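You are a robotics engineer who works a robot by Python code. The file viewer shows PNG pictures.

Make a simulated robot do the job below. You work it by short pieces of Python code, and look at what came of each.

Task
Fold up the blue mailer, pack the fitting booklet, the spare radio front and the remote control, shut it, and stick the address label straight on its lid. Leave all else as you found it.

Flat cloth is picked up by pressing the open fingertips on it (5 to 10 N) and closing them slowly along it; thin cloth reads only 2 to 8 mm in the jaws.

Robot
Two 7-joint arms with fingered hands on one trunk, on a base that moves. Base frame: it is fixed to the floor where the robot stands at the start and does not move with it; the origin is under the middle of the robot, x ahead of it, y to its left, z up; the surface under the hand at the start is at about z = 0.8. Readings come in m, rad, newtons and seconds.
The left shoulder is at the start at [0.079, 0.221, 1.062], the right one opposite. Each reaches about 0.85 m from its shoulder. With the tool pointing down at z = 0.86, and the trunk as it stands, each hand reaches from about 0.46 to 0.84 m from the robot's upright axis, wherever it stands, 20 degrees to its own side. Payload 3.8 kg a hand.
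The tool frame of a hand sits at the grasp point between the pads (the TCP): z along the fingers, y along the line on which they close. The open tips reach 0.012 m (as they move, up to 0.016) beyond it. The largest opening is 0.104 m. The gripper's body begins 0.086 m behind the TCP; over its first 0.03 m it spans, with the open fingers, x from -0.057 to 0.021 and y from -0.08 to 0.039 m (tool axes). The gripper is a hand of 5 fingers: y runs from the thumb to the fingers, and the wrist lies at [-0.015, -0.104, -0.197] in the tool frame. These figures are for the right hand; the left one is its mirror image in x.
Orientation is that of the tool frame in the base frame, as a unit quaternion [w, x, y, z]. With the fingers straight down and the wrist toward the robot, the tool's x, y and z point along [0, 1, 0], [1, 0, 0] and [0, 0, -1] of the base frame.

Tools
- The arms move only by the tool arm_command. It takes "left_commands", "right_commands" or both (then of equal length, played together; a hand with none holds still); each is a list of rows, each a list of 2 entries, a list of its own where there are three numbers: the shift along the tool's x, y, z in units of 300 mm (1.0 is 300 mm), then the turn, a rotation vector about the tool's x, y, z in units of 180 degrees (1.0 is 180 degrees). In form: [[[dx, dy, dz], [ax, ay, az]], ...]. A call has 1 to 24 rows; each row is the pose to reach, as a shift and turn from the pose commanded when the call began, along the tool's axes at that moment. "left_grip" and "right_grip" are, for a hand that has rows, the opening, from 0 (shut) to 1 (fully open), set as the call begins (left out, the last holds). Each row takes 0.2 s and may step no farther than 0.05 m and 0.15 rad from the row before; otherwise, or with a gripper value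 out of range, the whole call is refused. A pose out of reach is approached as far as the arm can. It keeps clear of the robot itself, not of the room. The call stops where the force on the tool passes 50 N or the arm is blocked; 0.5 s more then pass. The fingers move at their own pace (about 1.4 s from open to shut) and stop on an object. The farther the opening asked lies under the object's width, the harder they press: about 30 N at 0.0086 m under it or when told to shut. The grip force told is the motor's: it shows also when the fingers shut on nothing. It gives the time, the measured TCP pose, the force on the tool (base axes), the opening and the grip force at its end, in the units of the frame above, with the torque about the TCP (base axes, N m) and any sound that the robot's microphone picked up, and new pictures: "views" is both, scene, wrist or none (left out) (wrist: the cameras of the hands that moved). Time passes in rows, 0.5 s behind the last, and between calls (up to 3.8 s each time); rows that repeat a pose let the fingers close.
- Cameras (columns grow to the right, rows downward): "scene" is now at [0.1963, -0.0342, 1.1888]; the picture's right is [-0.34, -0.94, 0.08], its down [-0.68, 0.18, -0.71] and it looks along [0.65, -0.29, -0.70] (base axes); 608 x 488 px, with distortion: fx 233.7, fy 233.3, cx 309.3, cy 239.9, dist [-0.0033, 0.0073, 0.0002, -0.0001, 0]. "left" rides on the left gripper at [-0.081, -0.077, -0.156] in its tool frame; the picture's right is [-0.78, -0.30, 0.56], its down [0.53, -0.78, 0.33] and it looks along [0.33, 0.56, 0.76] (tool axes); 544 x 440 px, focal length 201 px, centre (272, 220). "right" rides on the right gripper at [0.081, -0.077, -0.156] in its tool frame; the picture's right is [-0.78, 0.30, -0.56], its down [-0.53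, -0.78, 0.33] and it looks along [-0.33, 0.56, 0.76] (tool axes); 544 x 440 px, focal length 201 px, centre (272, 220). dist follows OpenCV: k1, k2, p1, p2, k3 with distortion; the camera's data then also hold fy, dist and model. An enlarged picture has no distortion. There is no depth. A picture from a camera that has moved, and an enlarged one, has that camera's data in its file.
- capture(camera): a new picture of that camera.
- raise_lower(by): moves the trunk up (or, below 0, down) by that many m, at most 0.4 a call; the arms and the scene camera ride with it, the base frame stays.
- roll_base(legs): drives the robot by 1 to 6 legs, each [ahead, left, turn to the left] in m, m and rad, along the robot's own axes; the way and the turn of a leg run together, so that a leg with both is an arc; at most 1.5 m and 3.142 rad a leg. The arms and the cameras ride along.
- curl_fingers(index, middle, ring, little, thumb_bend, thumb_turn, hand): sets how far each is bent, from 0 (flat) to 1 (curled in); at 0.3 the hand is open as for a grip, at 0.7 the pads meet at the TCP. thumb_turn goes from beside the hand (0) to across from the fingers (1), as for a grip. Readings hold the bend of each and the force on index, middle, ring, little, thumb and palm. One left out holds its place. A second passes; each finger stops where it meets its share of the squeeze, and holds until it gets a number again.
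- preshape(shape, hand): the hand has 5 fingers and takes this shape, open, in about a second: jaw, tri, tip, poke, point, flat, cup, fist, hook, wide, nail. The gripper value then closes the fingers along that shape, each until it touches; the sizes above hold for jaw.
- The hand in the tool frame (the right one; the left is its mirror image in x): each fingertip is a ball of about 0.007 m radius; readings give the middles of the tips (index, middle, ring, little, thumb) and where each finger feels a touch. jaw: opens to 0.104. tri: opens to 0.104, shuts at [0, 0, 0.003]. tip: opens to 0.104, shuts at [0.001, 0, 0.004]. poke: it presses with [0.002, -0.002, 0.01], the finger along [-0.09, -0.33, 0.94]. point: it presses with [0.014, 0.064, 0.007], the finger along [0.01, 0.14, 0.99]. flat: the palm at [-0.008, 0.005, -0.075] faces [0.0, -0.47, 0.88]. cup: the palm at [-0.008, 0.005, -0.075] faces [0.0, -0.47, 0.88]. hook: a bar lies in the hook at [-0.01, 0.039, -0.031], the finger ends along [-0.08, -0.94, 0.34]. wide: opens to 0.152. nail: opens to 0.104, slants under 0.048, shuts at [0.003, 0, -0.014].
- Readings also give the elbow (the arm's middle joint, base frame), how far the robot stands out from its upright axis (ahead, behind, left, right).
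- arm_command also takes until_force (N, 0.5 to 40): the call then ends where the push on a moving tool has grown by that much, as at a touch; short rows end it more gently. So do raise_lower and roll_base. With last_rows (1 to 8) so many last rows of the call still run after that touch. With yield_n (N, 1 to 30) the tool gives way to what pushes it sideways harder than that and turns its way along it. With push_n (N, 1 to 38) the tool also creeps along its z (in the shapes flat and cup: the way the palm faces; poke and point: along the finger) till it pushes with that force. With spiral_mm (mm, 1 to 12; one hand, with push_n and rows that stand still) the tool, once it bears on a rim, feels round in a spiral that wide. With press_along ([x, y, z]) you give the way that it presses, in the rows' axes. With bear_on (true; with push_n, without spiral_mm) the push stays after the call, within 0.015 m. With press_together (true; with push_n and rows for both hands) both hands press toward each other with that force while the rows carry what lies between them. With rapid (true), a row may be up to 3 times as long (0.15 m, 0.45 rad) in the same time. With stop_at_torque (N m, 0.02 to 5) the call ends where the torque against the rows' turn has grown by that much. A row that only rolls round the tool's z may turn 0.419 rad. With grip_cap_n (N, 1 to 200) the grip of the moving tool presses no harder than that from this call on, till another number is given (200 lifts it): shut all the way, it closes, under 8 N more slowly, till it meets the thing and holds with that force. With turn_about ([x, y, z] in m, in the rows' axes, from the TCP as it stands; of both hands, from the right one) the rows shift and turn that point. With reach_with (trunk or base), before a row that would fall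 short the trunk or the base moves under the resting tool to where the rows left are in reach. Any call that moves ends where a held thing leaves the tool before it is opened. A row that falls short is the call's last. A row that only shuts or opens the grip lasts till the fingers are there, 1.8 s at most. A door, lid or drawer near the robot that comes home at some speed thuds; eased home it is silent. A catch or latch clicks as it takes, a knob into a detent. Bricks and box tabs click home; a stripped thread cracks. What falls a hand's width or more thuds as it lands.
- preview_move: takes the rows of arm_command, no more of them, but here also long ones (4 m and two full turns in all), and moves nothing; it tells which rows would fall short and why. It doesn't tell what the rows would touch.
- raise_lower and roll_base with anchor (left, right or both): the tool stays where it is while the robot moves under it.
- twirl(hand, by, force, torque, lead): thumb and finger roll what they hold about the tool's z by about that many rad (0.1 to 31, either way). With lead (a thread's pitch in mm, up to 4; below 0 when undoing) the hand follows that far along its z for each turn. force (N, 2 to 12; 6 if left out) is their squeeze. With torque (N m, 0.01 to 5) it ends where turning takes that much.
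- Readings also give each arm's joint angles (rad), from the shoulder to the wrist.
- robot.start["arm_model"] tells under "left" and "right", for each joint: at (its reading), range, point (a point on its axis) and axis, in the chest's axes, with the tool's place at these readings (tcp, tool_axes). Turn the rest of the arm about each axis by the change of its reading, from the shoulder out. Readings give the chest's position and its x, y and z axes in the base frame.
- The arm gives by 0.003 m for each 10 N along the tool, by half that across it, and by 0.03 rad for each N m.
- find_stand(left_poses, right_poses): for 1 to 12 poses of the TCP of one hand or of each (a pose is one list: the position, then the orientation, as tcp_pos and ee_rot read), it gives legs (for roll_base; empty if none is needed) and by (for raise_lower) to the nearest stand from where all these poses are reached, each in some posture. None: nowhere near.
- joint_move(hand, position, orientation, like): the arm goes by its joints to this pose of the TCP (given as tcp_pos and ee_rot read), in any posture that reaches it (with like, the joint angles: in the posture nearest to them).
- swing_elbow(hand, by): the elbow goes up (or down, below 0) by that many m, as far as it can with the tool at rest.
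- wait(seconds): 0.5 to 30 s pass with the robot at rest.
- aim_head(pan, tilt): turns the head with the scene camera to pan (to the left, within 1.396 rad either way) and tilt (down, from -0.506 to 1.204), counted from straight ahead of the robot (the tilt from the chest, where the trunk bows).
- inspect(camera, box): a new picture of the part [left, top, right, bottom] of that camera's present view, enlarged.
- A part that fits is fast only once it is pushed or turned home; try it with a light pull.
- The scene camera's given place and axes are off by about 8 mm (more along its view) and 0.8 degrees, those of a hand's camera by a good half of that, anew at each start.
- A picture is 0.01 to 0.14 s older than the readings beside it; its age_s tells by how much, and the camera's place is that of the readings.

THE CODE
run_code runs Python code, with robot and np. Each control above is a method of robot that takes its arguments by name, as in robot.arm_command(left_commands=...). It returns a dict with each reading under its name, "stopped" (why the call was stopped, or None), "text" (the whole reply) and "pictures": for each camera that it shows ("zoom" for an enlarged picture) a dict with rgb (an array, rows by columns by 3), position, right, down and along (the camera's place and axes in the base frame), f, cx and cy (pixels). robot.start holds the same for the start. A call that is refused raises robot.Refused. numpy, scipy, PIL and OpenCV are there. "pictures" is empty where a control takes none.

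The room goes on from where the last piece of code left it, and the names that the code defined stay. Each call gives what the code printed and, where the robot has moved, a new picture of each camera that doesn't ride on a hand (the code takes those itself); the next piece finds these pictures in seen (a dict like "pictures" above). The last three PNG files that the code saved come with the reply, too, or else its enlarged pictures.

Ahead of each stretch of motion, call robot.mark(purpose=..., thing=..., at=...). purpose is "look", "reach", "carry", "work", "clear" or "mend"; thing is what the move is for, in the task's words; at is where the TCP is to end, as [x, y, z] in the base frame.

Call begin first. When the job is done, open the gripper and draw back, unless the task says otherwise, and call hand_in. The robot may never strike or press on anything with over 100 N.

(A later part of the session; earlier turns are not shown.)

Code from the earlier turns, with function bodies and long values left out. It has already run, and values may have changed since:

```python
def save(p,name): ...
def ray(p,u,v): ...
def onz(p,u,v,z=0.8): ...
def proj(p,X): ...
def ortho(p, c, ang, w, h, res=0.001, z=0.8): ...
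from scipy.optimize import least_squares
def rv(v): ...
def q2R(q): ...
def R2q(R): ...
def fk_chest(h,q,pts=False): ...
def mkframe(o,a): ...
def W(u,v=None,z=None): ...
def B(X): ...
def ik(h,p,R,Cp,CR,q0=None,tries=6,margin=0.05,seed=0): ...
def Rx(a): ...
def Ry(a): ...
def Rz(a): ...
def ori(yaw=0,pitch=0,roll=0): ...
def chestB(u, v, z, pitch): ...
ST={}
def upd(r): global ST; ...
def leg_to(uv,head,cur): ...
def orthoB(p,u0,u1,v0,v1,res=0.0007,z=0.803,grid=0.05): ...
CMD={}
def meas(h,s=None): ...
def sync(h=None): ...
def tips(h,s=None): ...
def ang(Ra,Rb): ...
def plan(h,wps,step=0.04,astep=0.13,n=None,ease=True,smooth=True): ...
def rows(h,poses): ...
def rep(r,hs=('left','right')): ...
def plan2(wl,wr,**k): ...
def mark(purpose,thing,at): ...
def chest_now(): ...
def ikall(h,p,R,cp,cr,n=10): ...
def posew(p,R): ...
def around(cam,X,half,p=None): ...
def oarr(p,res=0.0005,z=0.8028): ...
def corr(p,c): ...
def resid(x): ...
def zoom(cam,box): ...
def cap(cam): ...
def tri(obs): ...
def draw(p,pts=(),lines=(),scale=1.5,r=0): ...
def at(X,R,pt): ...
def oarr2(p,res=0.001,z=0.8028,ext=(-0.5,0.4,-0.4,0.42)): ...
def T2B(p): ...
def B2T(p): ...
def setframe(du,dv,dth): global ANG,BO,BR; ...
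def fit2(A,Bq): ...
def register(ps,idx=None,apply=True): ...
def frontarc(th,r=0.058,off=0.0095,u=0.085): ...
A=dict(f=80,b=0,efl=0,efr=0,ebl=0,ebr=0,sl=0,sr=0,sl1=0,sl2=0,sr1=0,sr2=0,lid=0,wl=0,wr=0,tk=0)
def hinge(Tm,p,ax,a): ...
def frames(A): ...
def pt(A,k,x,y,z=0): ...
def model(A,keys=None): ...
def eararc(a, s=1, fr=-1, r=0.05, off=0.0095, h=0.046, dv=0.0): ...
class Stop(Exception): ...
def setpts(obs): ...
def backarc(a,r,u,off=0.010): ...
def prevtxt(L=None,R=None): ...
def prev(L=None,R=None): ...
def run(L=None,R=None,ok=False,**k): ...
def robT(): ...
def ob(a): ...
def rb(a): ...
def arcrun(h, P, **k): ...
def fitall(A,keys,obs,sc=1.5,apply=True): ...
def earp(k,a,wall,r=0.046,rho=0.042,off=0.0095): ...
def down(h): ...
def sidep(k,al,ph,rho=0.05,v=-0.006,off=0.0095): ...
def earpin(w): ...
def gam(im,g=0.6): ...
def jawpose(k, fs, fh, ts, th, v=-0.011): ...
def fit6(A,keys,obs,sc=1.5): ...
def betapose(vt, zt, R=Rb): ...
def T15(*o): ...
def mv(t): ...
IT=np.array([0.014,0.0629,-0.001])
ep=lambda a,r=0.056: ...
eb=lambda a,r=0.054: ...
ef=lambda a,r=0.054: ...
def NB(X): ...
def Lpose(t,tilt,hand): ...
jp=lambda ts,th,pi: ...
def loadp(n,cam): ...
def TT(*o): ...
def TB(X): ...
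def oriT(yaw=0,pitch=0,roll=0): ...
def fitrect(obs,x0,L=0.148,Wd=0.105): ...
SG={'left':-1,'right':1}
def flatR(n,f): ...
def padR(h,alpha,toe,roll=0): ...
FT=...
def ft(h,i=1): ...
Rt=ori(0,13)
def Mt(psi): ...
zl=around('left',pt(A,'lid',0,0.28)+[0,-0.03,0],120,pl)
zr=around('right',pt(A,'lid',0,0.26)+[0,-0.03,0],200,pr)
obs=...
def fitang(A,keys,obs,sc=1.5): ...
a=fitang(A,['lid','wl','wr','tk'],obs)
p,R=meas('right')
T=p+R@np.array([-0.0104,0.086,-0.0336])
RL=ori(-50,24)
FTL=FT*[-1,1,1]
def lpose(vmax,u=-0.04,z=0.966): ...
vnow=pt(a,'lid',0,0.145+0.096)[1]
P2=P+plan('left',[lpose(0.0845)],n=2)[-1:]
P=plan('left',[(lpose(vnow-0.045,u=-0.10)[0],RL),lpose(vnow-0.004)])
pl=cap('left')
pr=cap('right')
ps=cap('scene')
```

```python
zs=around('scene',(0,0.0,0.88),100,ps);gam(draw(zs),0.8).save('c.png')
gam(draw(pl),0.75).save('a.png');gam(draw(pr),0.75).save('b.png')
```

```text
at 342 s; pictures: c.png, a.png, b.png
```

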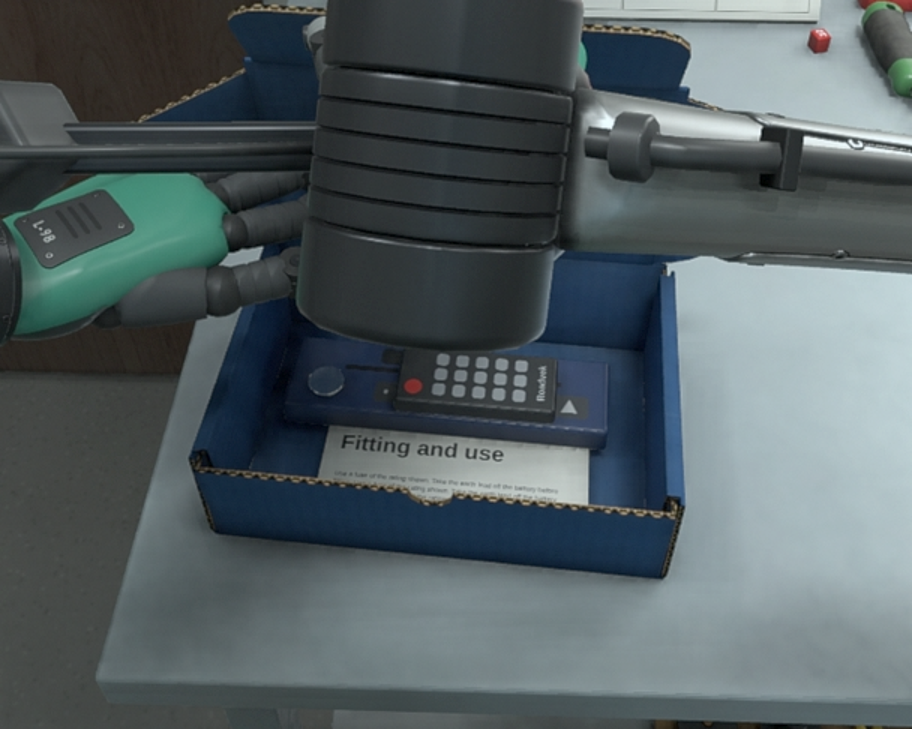

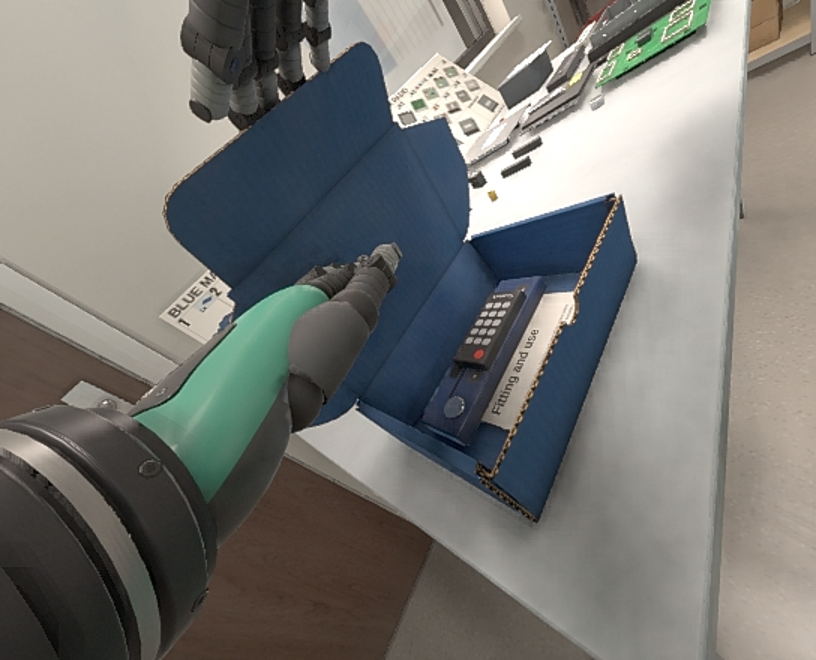

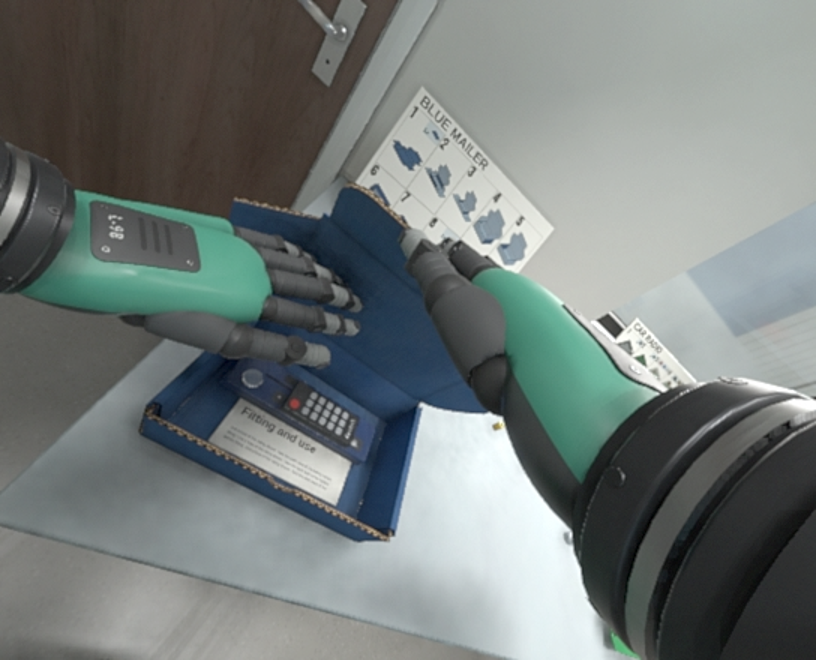

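```python
obs=[(zs,201,467,'f',-115,-144.5),(zs,673,513,'f',115,-144.5),(zs,219,533,'base',-116,-75),(zs,659,576,'base',116,-75),(zs,664,264,'b',115,145),
(zs,245,57,'lid',-106.5,288.5),(zs,688,88,'lid',106.5,288.5),(zs,262,7,'tk',-84,353),(zs,657,31,'tk',84,353),
(pl,493,477,'f',-115,-144.5),(pl,617,199,'f',115,-144.5),(pl,466,241,'lid',106.5,145),(pl,392,122,'lid',106.5,288.5),(pl,446,118,'wr',168.5,259),(pl,465,160,'wr',168.5,208),(pl,231,289,'tk',-102,290),(pl,165,218,'tk',-102,335),(pl,355,44,'tk',84,353),
(pr,233,199,'wl',-168.5,259),(pr,330,213,'lid',-106.5,288.5),(pr,147,412,'f',-115,-144.5),(pr,384,533,'f',115,-144.5)]
A.update(a)
fitall(A,['lid','wl','wr','tk'],obs)
K=['f','b','lid','wl','wr','tk']
gam(draw(pl,lines=model(A,K)),0.75).save('a.png');gam(draw(pr,lines=model(A,K)),0.75).save('b.png');gam(draw(zs,lines=model(A,K)),0.8).save('c.png')
p,R=meas('right');print('touch',[p+R@np.array(t) for t in ([0.0118, 0.0841, -0.032],[-0.0538, 0.0764, -0.0324])],'tip model',pt(A,'tk',0,0.353),'H',pt(A,'lid',0,0.2885))
print(tips('left'),tips('right'),CMD)
```

```text
[-4.7 14.  -5.5] {'lid': 11.1, 'wl': 20.0, 'wr': 3.0, 'tk': 24.8} res mm [-2.4  0.3  0.7  0.3  0.7 -0.6 -0.3 -0.   0.9  1.   0.8  1.1 -1.1 -0.2 -1.4 -0.5 -1.9 -0.5 -1.1  0.9  1.4 -1.7 -2.2  4.2  3.1  2.1 -0.4  0.4  2.3
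  4.4  0.5  1.   5.5 13.   0.3  0.9  3.   0.6 -2.7  1.   1.5  0.3  6.   5.7]
box in table frame [-0.1205 -0.0433] -4.682132403415029
touch [array([-0.022 ,  0.0223,  1.0716]), array([0.044 , 0.0207, 1.0707])] tip model [0.     0.0249 1.069 ] H [0.     0.0594 1.0145]
[[-0.0322  0.0205  0.9627]
 [-0.0409  0.0453  0.9664]
 [-0.0615  0.0513  0.966 ]
 [-0.0959  0.0496  0.9673]
 [-0.0447 -0.0316  0.9709]] [[-0.0233  0.037   1.0675]
 [-0.0013  0.0483  1.0658]
 [ 0.0208  0.041   1.0676]
 [ 0.0445  0.0189  1.074 ]
 [-0.0485 -0.011   1.0797]] {'left': (array([-0.095 , -0.0263,  0.9055]), array([[-0.713 ,  0.6405,  0.2852],
       [ 0.7011,  0.6514,  0.29  ],
       [ 0.    ,  0.4067, -0.9135]])), 'right': (array([-0.0006, -0.0491,  1.013 ]), array([[-0.9954, -0.0931, -0.0215],
       [-0.0955,  0.9699,  0.2239],
       [ 0.    ,  0.225 , -0.9744]]))}
at 342 s; pictures: a.png, b.png, c.png
```

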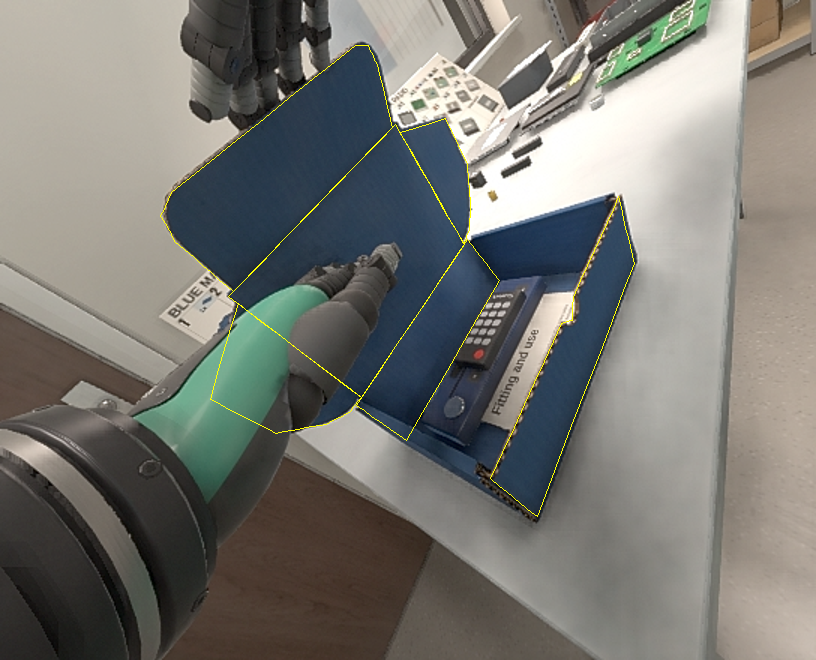

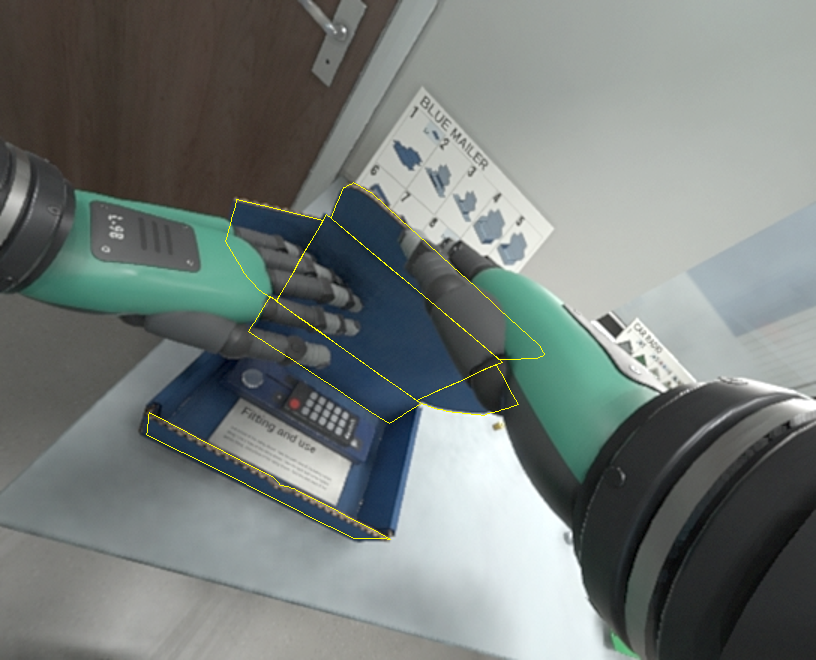

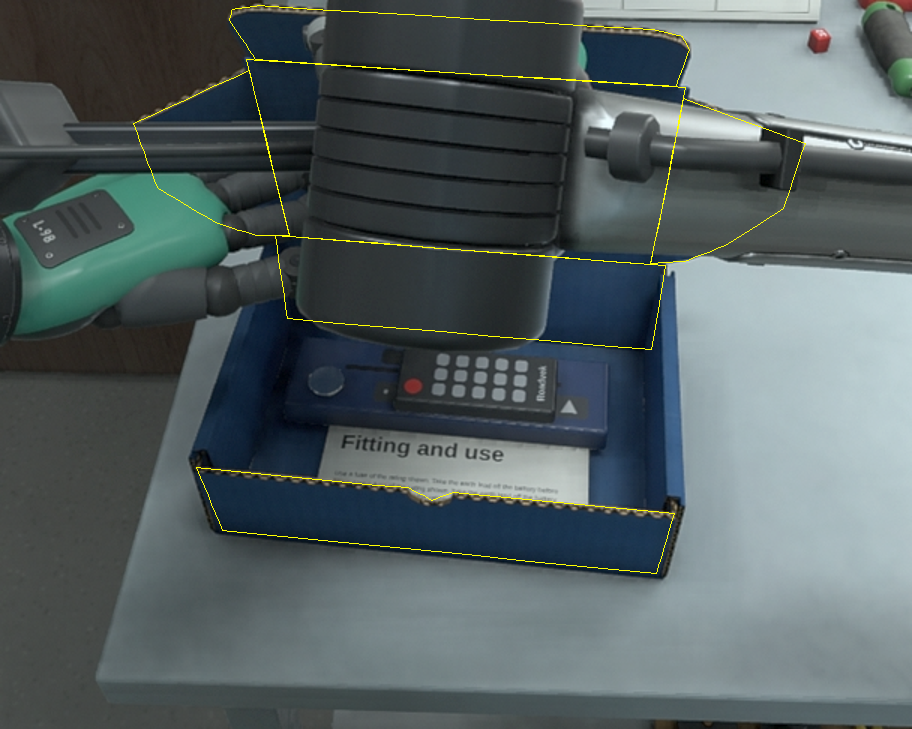

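```python
H=pt(A,'lid',0,0.2885)
mark('work','blue mailer tuck flap',at(Mt(110),Rt,ft('right'))[0])
Rr=plan('right',[at(Mt(x),Rt,ft('right')) for x in (52,62,72,82,92,102,110)],n=9,ease=False)
pL,RLc=CMD['left']
L=plan('left',[(pL+[0,-0.001,-0.012],RLc)],n=4,ease=False)
run(L=L,R=Rr)
pl=cap('left');pr=cap('right');ps=cap('scene')
a=dict(A);a['tk']=97
gam(draw(pl,lines=model(a,K)),0.75).save('a.png');gam(draw(pr,lines=model(a,K)),0.75).save('b.png')
print(tips('right'),Mt(110))
```

```text
t 345.4 stopped: None
  left tcp [-0.0964 -0.027   0.8935] err [-1.4  0.4 -0. ] 0.004 F [-0.  -0.9 -1.6] gap 0.0 gf 0.0 ff [0.0, 0.0, 0.2, 1.2, 0.0, 0.0]
  right tcp [-0.0111 -0.0853  0.9692] err [-1.1 -0.1  4.6] 0.017 F [-0.7 -1.6  4.4] gap 0.096 gf 0.0 ff [2.2, 0.1, 0.5, 2.2, 0.0, 0.0]
  > left_touch: [-, -, -, [0.0585, 0.082, -0.0345], -]
  > right_touch: [[0.0117, 0.0917, -0.0207], -, [-0.0333, 0.0939, -0.0205], [-0.0551, 0.078, -0.0324], -]
  > left joints allow a turn about the tool's z of: [3.142, -1.222]
  > right joints allow a turn about the tool's z of: [1.047, -4.712]
[[-0.0235  0.0026  1.016 ]
 [ 0.0002  0.0126  1.0142]
 [ 0.0214  0.0037  1.0157]
 [ 0.0441 -0.0201  1.0237]
 [-0.0523 -0.0418  1.029 ]] [0.     0.0139 1.007 ]
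at 345 s; pictures: scene, a.png, b.png
```

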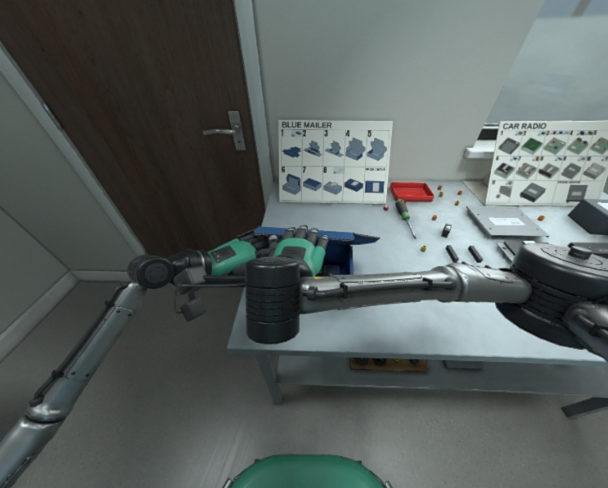

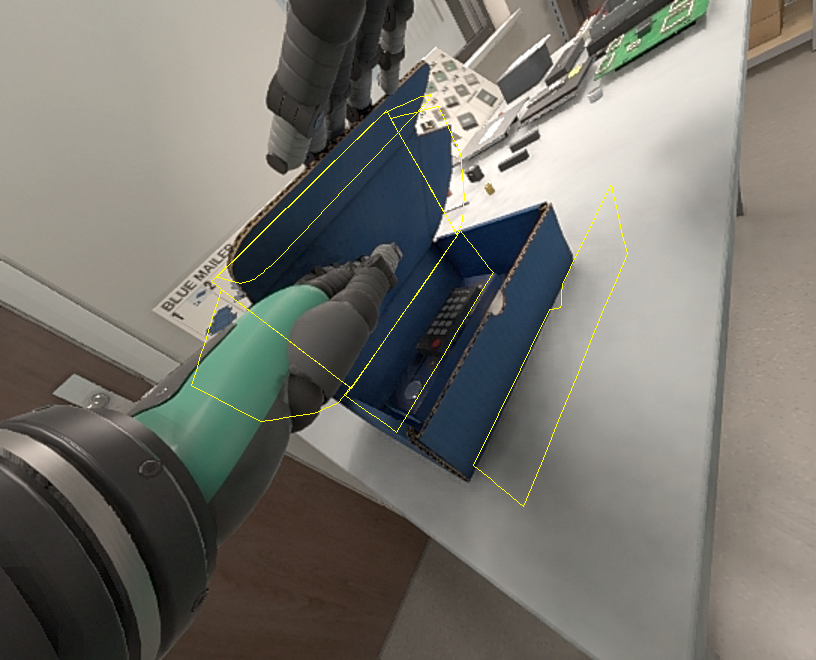

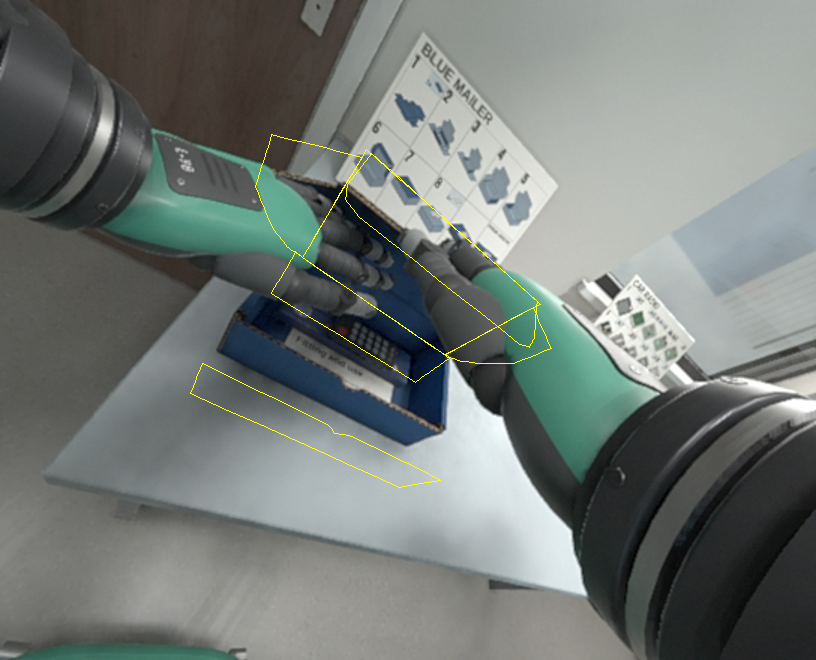

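```python
zl=around('left',(0,0.07,0.93),150,pl);zr=around('right',(0,0.07,0.89),130,pr)
gam(draw(zl),0.75).save('a.png');gam(draw(zr),0.75).save('b.png')
zs=around('scene',(0,0.06,0.93),100,ps);gam(draw(zs),0.8).save('c.png')
```

```text
at 345 s; pictures: a.png, b.png, c.png
```

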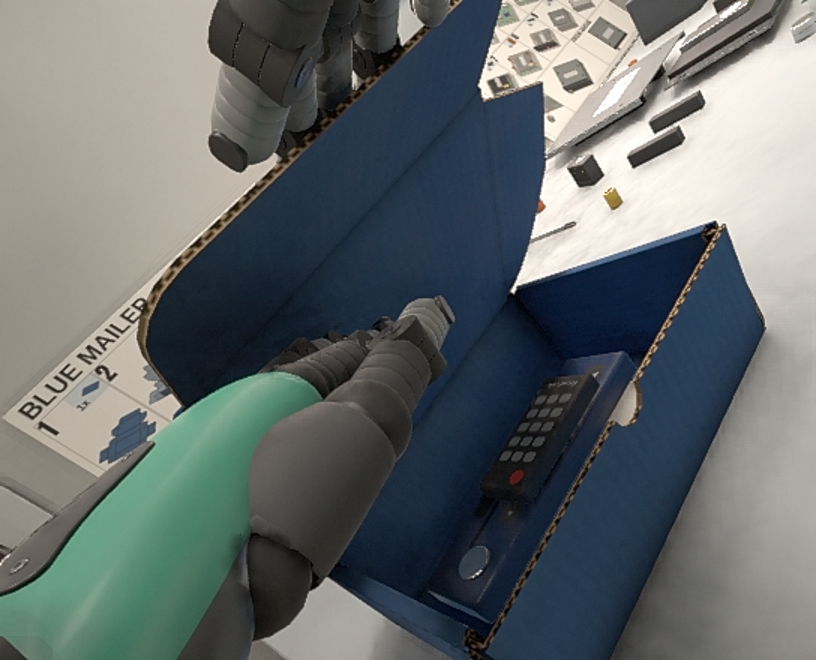

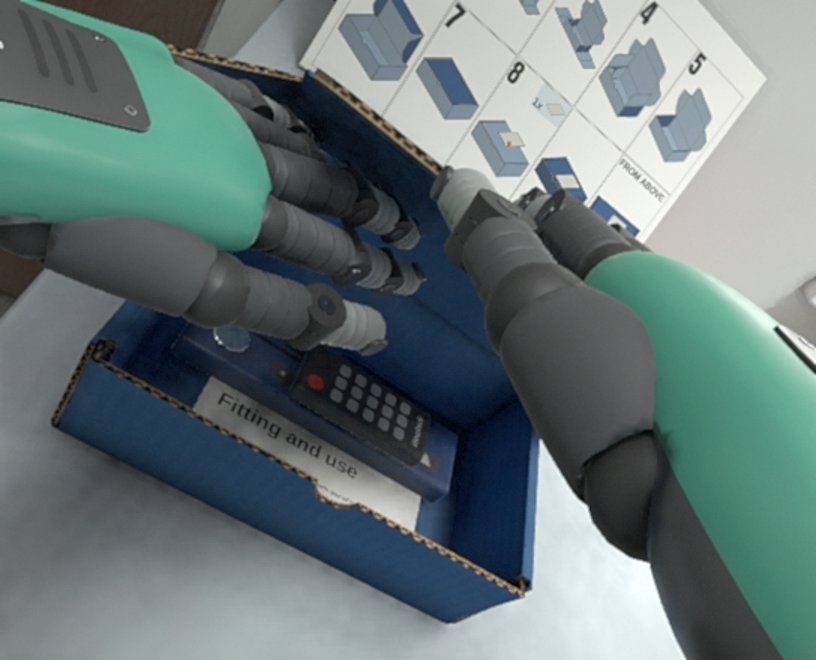

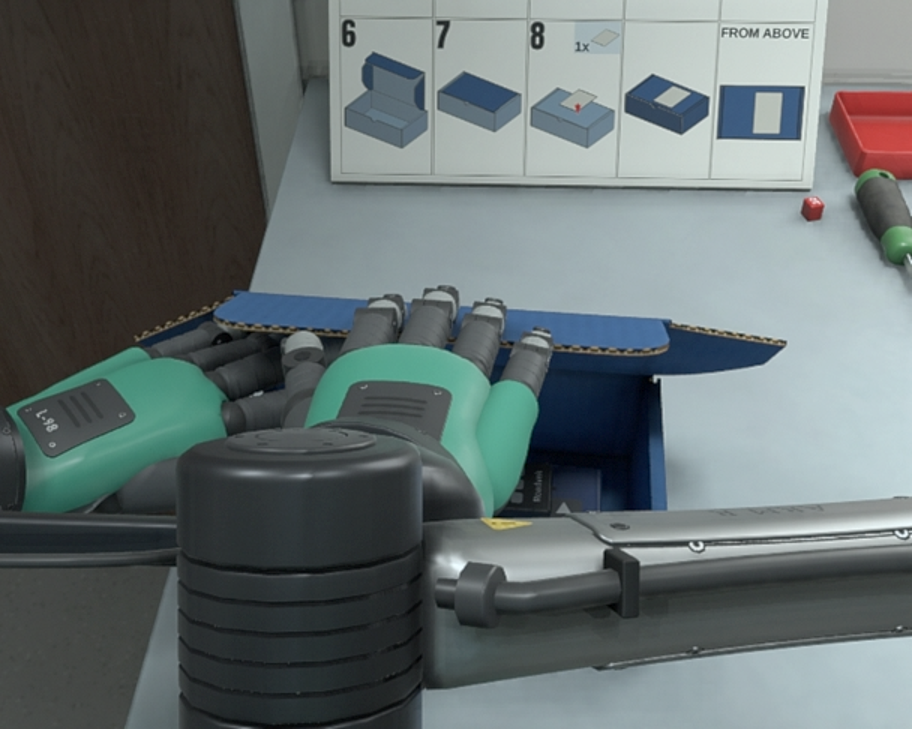

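```python
obs=[(zl,484,652,'f',-115,-144.5),(zl,720,229,'f',115,-144.5),(zl,763,324,'base',116,-75),(zl,511,291,'lid',106.5,145),(zl,479,88,'lid',106.5,288.5),(zl,542,84,'wr',168.5,259),(zl,545,155,'wr',168.5,208),(zl,142,335,'tk',-102,335),(zl,178,265,'tk',-84,353),
(zr,92,352,'f',-115,-144.5),(zr,518,592,'f',115,-144.5),(zr,56,427,'base',-116,-75),(zr,450,621,'base',116,-75),(zr,167,46,'wl',-168.5,259),(zr,303,67,'lid',-106.5,288.5),
(zs,235,292,'lid',-106.5,288.5),(zs,671,321,'lid',106.5,288.5),(zs,136,338,'wl',-168.5,259),(zs,786,344,'wr',168.5,259),(zs,252,329,'tk',-84,353),(zs,630,352,'tk',84,353),(zs,653,377,'lid',106.5,145)]
A.update(lid=40,tk=50)
fitall(A,['lid','wl','wr','tk'],obs)
gam(draw(zl,lines=model(A,K)),0.75).save('a.png');gam(draw(zr,lines=model(A,K)),0.75).save('b.png');gam(draw(zs,lines=model(A,K)),0.8).save('c.png')
print('tip model',pt(A,'tk',0,0.353),'H',pt(A,'lid',0,0.2885))
print(tips('left'),tips('right'))
for k,s in (('wl',-1),('wr',1)): print([pt(A,k,s*x,y) for x,y in ((0.115,0.1487),(0.125,0.152),(0.145,0.171))])
```

```text
[-1.5 47.6  0. ] {'lid': 39.7, 'wl': 20.4, 'wr': 0.6, 'tk': 26.6} res mm [ -1.4  -1.8   1.2  -1.8   0.5   3.1  -3.3   5.1  -0.8   0.4  -0.4  -0.8  -0.2   6.4   0.3   5.1  -2.4   3.    1.1   1.9   3.6   3.    1.1   0.5
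  -2.5   2.7 -12.3  -1.2   3.7   2.    1.5  -0.   -0.2   0.4   2.1   0.3   0.6   0.4  -3.6  -1.4   0.3   0.6  -7.3  -1.2]
box in table frame [-0.1181  0.0042] -4.6369585171892735
tip model [ 0.     -0.0635  1.0177] H [ 0.     -0.0062  0.9882]
[[-0.0322 -0.0284  0.9517]
 [-0.0407 -0.0027  0.9542]
 [-0.0616  0.0053  0.9528]
 [-0.0965  0.0034  0.9562]
 [-0.0445 -0.0795  0.9593]] [[-0.0221 -0.045   1.016 ]
 [ 0.0017 -0.035   1.0142]
 [ 0.0228 -0.0439  1.0157]
 [ 0.0455 -0.0677  1.0237]
 [-0.0509 -0.0893  1.029 ]]
[array([-0.1145,  0.0738,  0.8735]), array([-0.1238,  0.0691,  0.8741]), array([-0.1426,  0.0522,  0.8854])]
[array([0.115 , 0.0761, 0.8752]), array([0.125 , 0.0741, 0.8778]), array([0.145 , 0.0628, 0.893 ])]
at 345 s; pictures: a.png, b.png, c.png
```

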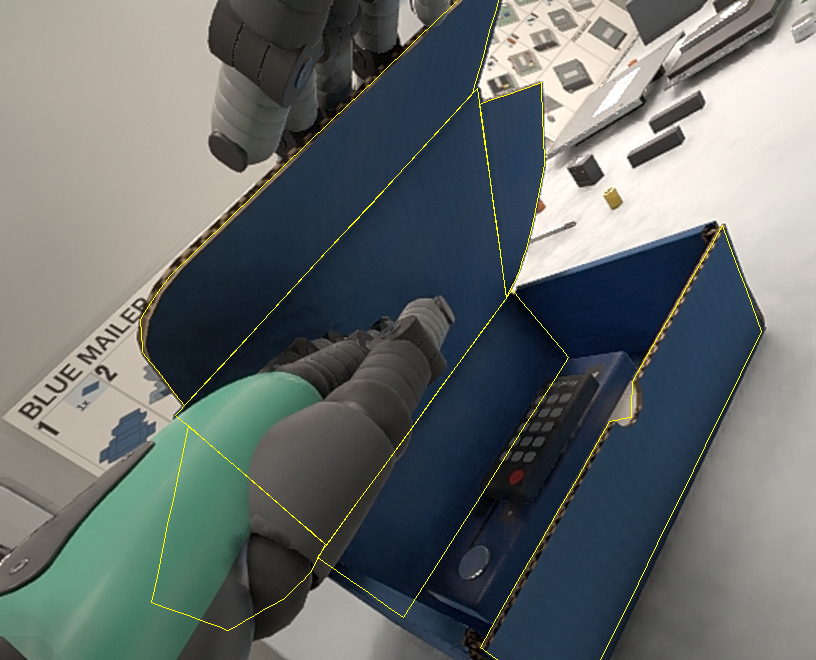

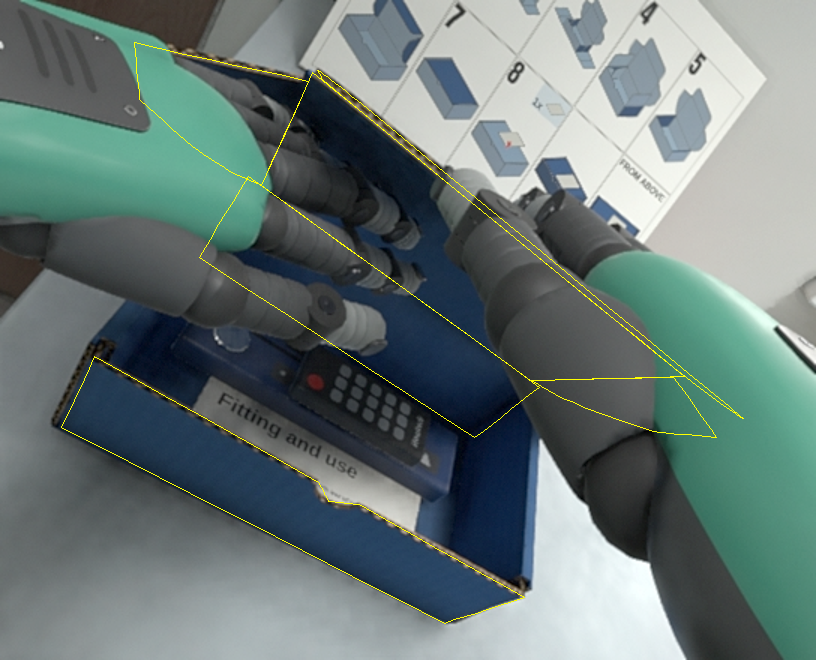

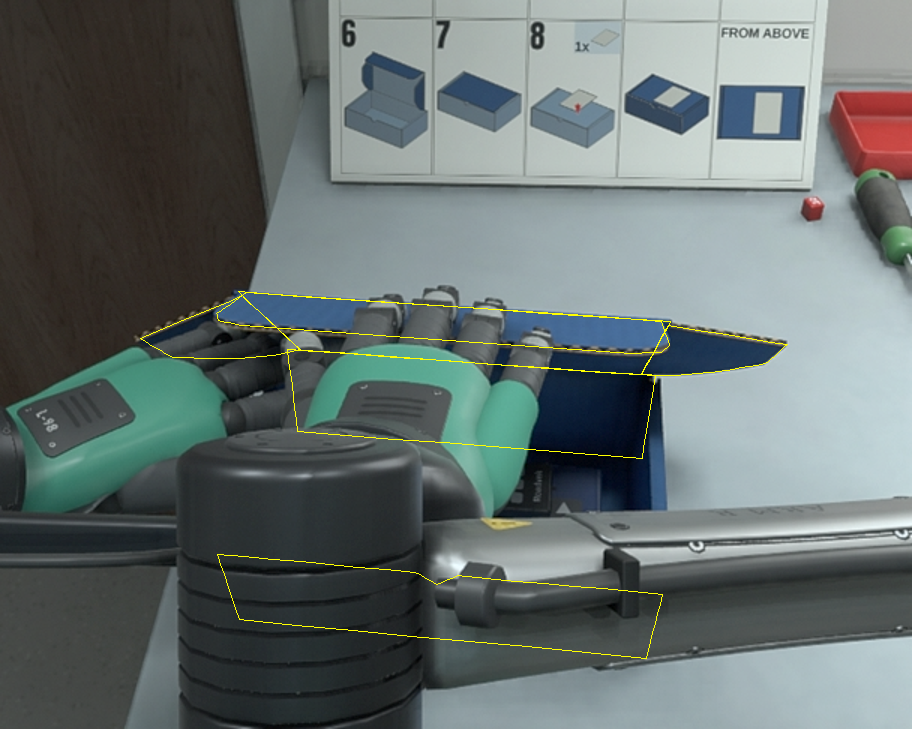

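```python
mark('mend','blue mailer tuck flap',(0.02,-0.15,1.05))
pR,RR=CMD['right'];pL,RLc=CMD['left']
L,Rr=plan2([(pL+[-0.012,-0.018,-0.002],RLc),(pL+[-0.07,-0.055,0.0],RLc),(pL+[-0.17,-0.05,0.01],ori(-50,24))],[(pR+[0,0.003,0.025],RR),(pR+[0.005,0.003,0.07],RR),((0.03,-0.115,1.075),ori(0,25))])
run(L=L,R=Rr,ok=True)
pl=cap('left');pr=cap('right');ps=cap('scene')
zl=around('left',(0,0.03,0.96),130,pl);zr=around('right',(0,0.03,0.94),150,pr);zs=around('scene',(0,0.03,0.92),120,ps)
gam(draw(zl),0.75).save('a.png');gam(draw(zr),0.75).save('b.png');gam(draw(zs),0.8).save('c.png')
```

```text
t 347.1 stopped: None
  left tcp [-0.2667 -0.1233  0.9011] err [-3.1  1.5 -2.4] 0.004 F [-0.6 -0.2 -0.3] gap 0.0 gf 0.1 ff [0.0, 0.1, 0.0, 0.0, 0.0, 0.0]
  right tcp [ 0.0264 -0.1154  1.0754] err [-3.6 -0.4  0.4] 0.003 F [0.5 0.4 0.1] gap 0.0002 gf 0.0 ff [0.1, 0.0, 0.0, 0.1, 0.0, 0.1]
  > left joints allow a turn about the tool's z of: [2.618, -2.443]
  > right joints allow a turn about the tool's z of: [1.047, -4.712]
at 347 s; pictures: scene, a.png, b.png, c.png
```

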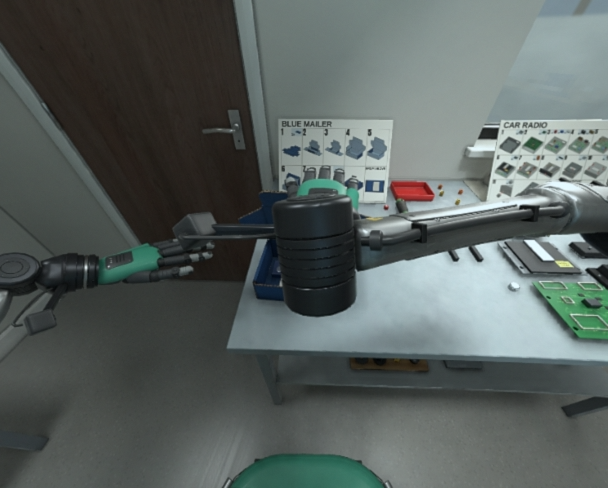

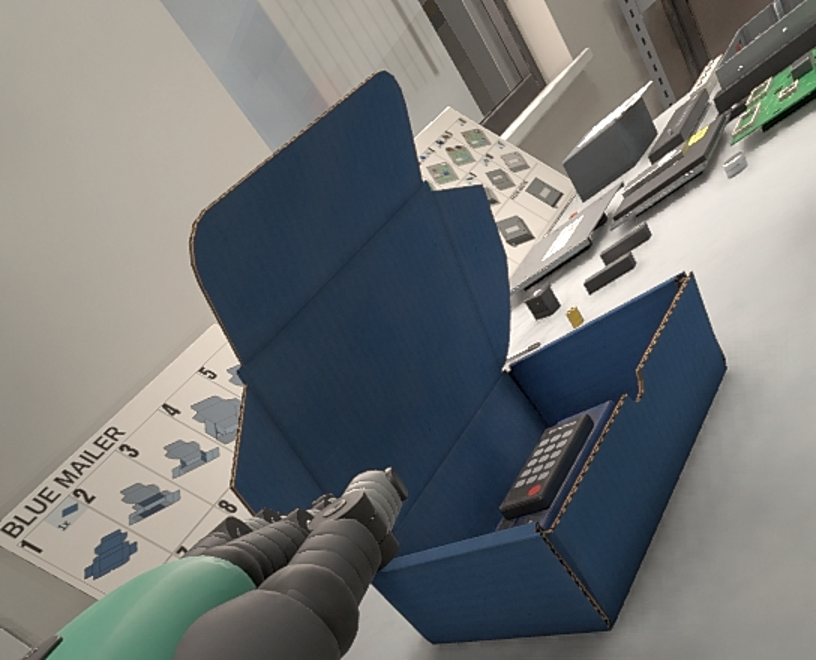

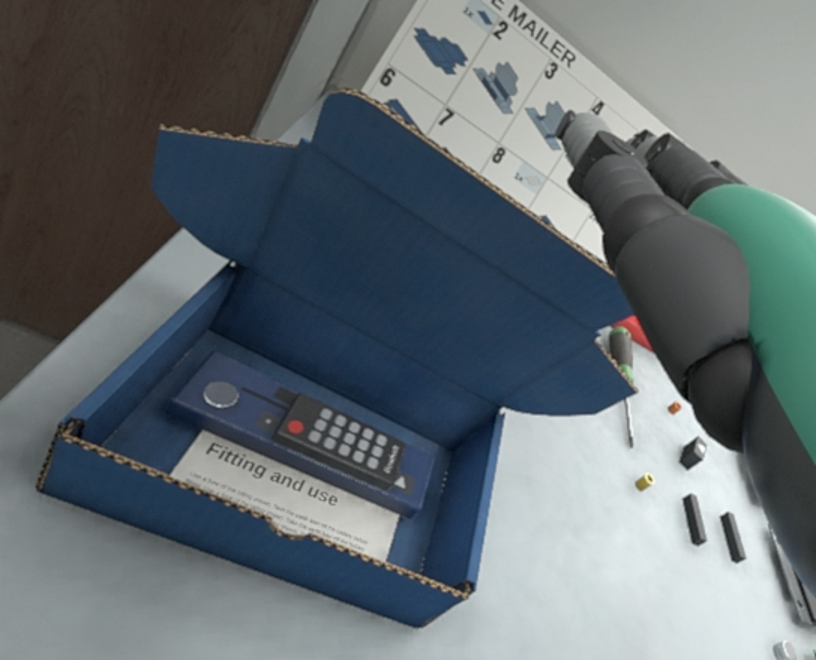

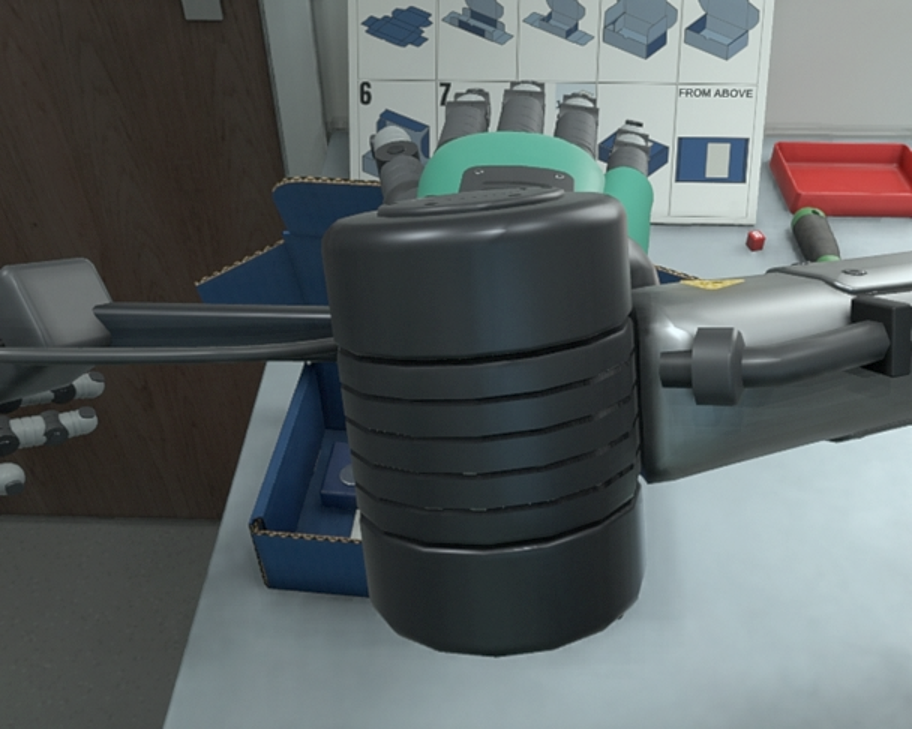

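```python
obs=[(zl,546,529,'f',-115,-144.5),(zl,688,276,'f',115,-144.5),(zl,726,366,'base',116,-75),(zl,608,626,'base',-116,-75),(zl,503,369,'lid',106.5,145),(zl,425,181,'lid',106.5,288.5),(zl,482,185,'wr',168.5,259),(zl,507,260,'wr',168.5,208),(zl,191,256,'tk',-102,335),(zl,205,211,'tk',-84,353),(zl,381,71,'tk',84,353),(zl,238,371,'lid',-106.5,288.5),(zl,233,487,'wl',-168.5,259),
(zr,62,431,'f',-115,-144.5),(zr,461,599,'f',115,-144.5),(zr,42,490,'base',-116,-75),(zr,417,626,'base',116,-75),(zr,160,126,'wl',-168.5,259),(zr,153,190,'wl',-168.5,208),(zr,301,139,'lid',-106.5,288.5),(zr,636,391,'wr',168.5,259),(zr,593,414,'wr',168.5,208),(zr,357,92,'tk',-84,353),
(zs,196,284,'wl',-168.5,259),(zs,302,179,'tk',-84,353),(zs,258,532,'f',-115,-144.5),(zs,270,587,'base',-116,-75)]
A.update(lid=20,tk=20)
fitall(A,['lid','wl','wr','tk'],obs)
gam(draw(zl,lines=model(A,K)),0.75).save('a.png');gam(draw(zr,lines=model(A,K)),0.75).save('b.png')
print('tip model',pt(A,'tk',0,0.353),'H',pt(A,'lid',0,0.2885))
```

```text
[-2.3  0.9  0.1] {'lid': 19.3, 'wl': 20.3, 'wr': -0.3, 'tk': 12.4} res mm [ 1.6  1.3  1.2 -1.5 -0.1  2.1  0.9  1.  -1.9  5.7  0.6  1.3 -0.3  1.5 -1.4 -1.9  2.7 11.7 -2.4  4.1 -0.9  0.9  0.3  2.4 -0.2  2.8 -0.   1.6  3.5
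 -0.4  0.3  1.2 -1.5  2.4  1.   2.6  0.3 -1.1  1.3  1.8  0.7  2.1  1.7  0.7  5.5  4.6 -0.2  1.2 -3.8  1.4 -3.8 -0.9 -0.3 -0.2]
box in table frame [-0.1202  0.0053] -4.500919233679123
tip model [0.     0.009  1.0672] H [0.     0.0394 1.0104]
at 347 s; pictures: a.png, b.png
```

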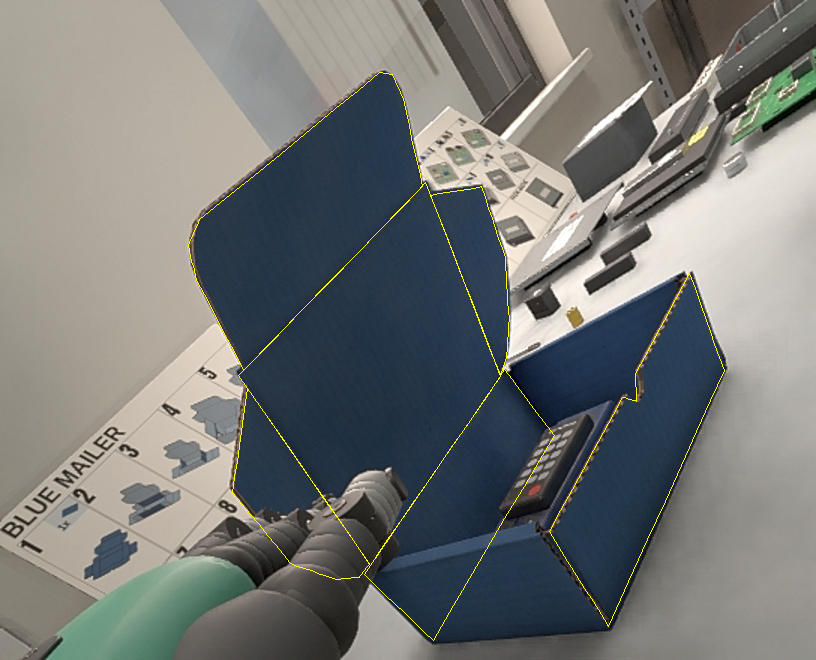

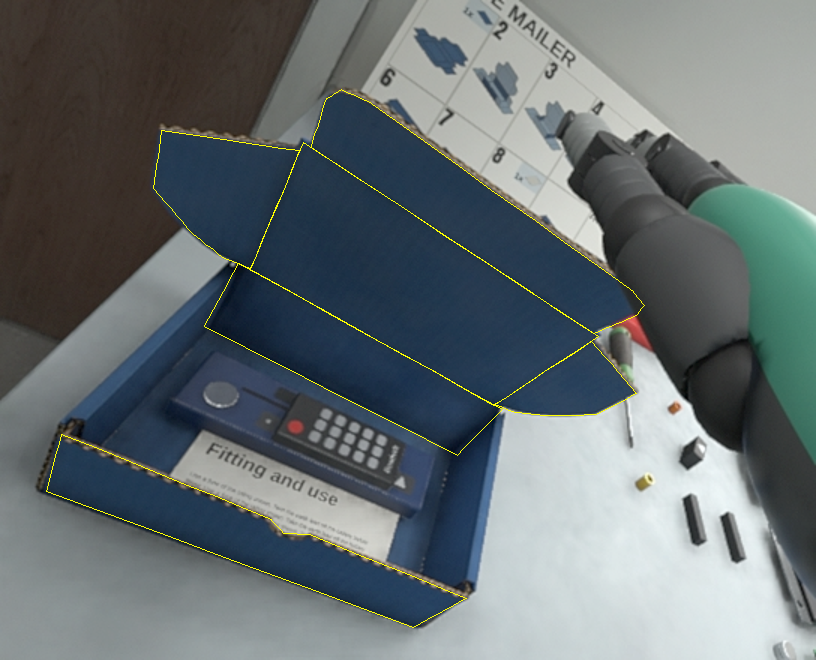

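```python
mark('reach','blue mailer tuck flap',pt(A,'tk',0.01,0.338))
upd(robot.preshape(shape='jaw',hand='left'));upd(robot.preshape(shape='point',hand='right'))
print(ST['right_fingertips'],ST['right_bend'],ST['left_fingertips'],ST['left_finger_gap'], ST['stands out'])
print(IT)
def itp(h): return np.array(IT)*[SG[h],1,1]
def wingpt(a,h,th,d,s,off=0.0085):
    b=dict(a);k='w'+h[0];b[k]=th
    return pt(b,k,SG[h]*(0.1065+d),0.145+s,-off)
au=dict(A);au['lid']=1.5
print([wingpt(au,'right',t,0.048,0.095) for t in (0,45,90,105)])
for rl in (25,-25):
    R=ori(0,0,rl);print(rl,R@np.array([0,0,-1.]), (np.array(ST['right_fingertips'])-IT)@R.T)
```

```text
[[0.0142, 0.0661, -0.0016], [-0.0094, -0.0082, -0.052], [-0.0251, -0.0112, -0.0554], [-0.0369, -0.0116, -0.0614], [0.0185, 0.0343, -0.0276]] [0.26, 0.97, 0.96, 0.96, 0.98, 0.59] [[-0.0064, 0.0592, 0.0027], [0.011, 0.0588, 0.0034], [0.0269, 0.0601, -0.001], [0.0432, 0.0578, -0.0184], [-0.0001, -0.0594, 0.0023]] 0.0964 [0.515, 0.327, 0.495, 0.391]
[ 0.014   0.0629 -0.001 ]
[array([0.1545, 0.0903, 0.9669]), array([0.1465, 0.0539, 0.9682]), array([0.115 , 0.0338, 0.9689]), array([0.1023, 0.0333, 0.9689])]
25 [0.4226 0.     0.9063] [[ 0.0001  0.0032  0.0006]
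 [ 0.0428 -0.0711  0.0363]
 [ 0.0584 -0.0741  0.0328]
 [ 0.0717 -0.0745  0.0332]
 [ 0.0072 -0.0286  0.026 ]]
-25 [-0.4226  0.      0.9063] [[-0.0004  0.0032  0.0005]
 [-0.0003 -0.0711  0.0561]
 [ 0.0124 -0.0741  0.0658]
 [ 0.0206 -0.0745  0.0763]
 [-0.0153 -0.0286  0.0222]]
at 349 s; pictures: scene
```

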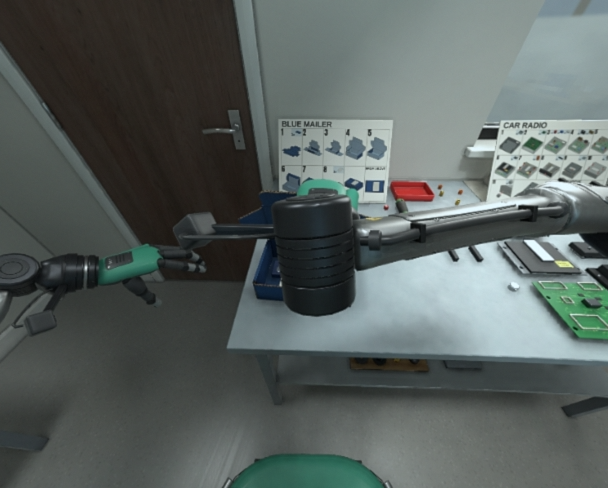

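```python
RP={'right':ori(15,0,25),'left':ori(-15,0,-25)}
G=pt(A,'tk',0.01,0.338);psi=A['b']-90+A['lid']+A['tk'];print(psi,G)
Rg=ori(0,psi);zg=Rg[:,2]
wl=[((-0.17,-0.10,1.03),ori(-30,26)),(G-0.055*zg+[-0.035,0,0],ori(-6,psi)),(G-0.04*zg,Rg),(G,Rg)]
w0=wingpt(au,'right',0,0.048,0.102)
wr=[at((0.17,0.0,1.10),ori(8,10,12),itp('right')),at(w0+[0.012,0.02,0.055],RP['right'],itp('right')),at(w0+[0.002,0.014,0.004],RP['right'],itp('right'))]
L=plan('left',wl);Rr=plan('right',wr,n=len(L)-2)
print(len(L),len(Rr),prevtxt(L,Rr))
for i in range(0,len(L),2):
    j=min(i,len(Rr)-1)
    print(i,np.linalg.norm((L[i][0]+L[i][1]@[-0.081,-0.077,-0.156])-(Rr[j][0]+Rr[j][1]@[0.081,-0.077,-0.156])).round(3),L[i][0])
```

```text
28.160478898523245 [0.01  0.016 1.054]
12 10 every row is in reach
0 0.325 [-0.2521 -0.1245  0.9222]
2 0.357 [-0.2094 -0.1139  0.9891]
4 0.343 [-0.1603 -0.0958  1.0377]
6 0.305 [-0.1034 -0.0562  1.0777]
8 0.234 [-0.0402 -0.0154  1.1014]
10 0.153 [0.01   0.0053 1.0742]
at 351 s; pictures: scene
```

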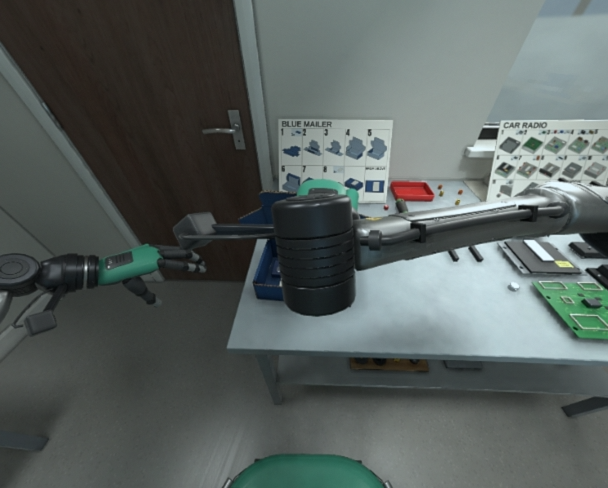

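```python
run(L=L,R=Rr,lg=0.36,quiet=True)
run(L=[CMD['left']],lg=0.0,grip_cap_n=22)
pl=cap('left');pr=cap('right')
gam(draw(pl,lines=model(A,K)),0.75).save('a.png');gam(draw(pr,lines=model(A,K)),0.75).save('b.png')
print(tips('left'),tips('right'),ST['right_fingertips'])
```

```text
Traceback (most recent call last):
  File "code196", line 2, in <module>
    run(L=L,R=Rr,lg=0.36,quiet=True)
    ~~~^^^^^^^^^^^^^^^^^^^^^^^^^^^^^
  File "code49", line 13, in run
    r=_run(L,R,**k)
  File "code12", line 50, in run
    r=upd(robot.arm_command(**a))
          ~~~~~~~~~~~~~~~~~^^^^^
Refused: row 2 steps farther than a row can; nothing moved
at 353 s; pictures: scene
```

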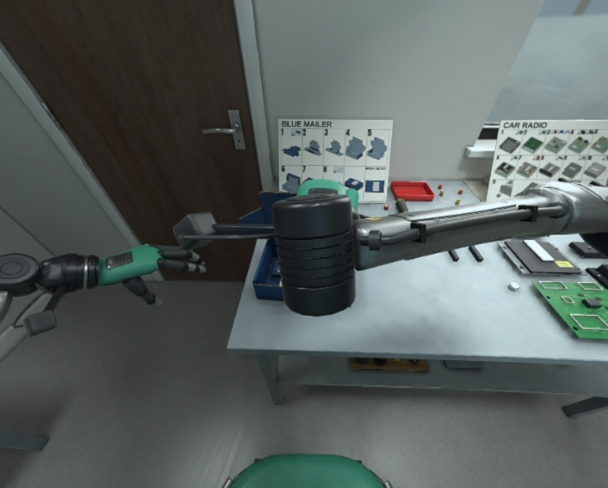

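```python
Rr=plan('right',wr);L=plan('left',wl,step=0.033)
print(len(L),len(Rr))
run(L=L,R=Rr,lg=0.36,quiet=True)
run(L=[CMD['left']],lg=0.0,grip_cap_n=22)
pl=cap('left');pr=cap('right')
gam(draw(pl,lines=model(A,K)),0.75).save('a.png');gam(draw(pr,lines=model(A,K)),0.75).save('b.png')
print(tips('left'),tips('right'),ST['right_fingertips'])
```

```text
14 11
t 361.6 stopped: None
  left tcp [0.0103 0.0166 1.0519] err [ 0.3  0.5 -2.1] 0.007 F [-0.2  0.4  0.6] gap 0.0002 gf 21.9 ff [10.9, 4.9, 3.7, 0.8, 20.4, 0.1]
  right tcp [0.1812 0.0447 0.9725] err [-3.4 -2.3  1.4] 0.005 F [-0.8 -0.   0.2] gap 0.0002 gf 0.1 ff [0.0, 0.1, 0.0, 0.0, 0.0, 0.1]
  > left_touch: [[-0.0055, -0.0016, 0.0041], [0.0098, -0.003, 0.0035], [0.0275, -0.0028, 0.0004], [0.0411, -0.0035, -0.0118], [0.0, -0.0053, 0.002]]
  > left joints allow a turn about the tool's z of: [4.014, -1.222]
[[ 0.0153  0.0201  1.049 ]
 [ 0.0004  0.0205  1.0501]
 [-0.0162  0.0171  1.0524]
 [-0.0313  0.0114  1.0631]
 [ 0.0108  0.0085  1.0454]] [[0.1527 0.1028 0.9788]
 [0.2159 0.0471 1.0203]
 [0.2308 0.0475 1.019 ]
 [0.2433 0.0505 1.018 ]
 [0.1695 0.0738 1.0042]] [[0.0142, 0.0635, -0.0005], [-0.0109, -0.0066, -0.0577], [-0.0247, -0.01, -0.0626], [-0.0367, -0.0103, -0.0671], [0.0169, 0.0311, -0.0272]]
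at 362 s; pictures: scene, a.png, b.png
```

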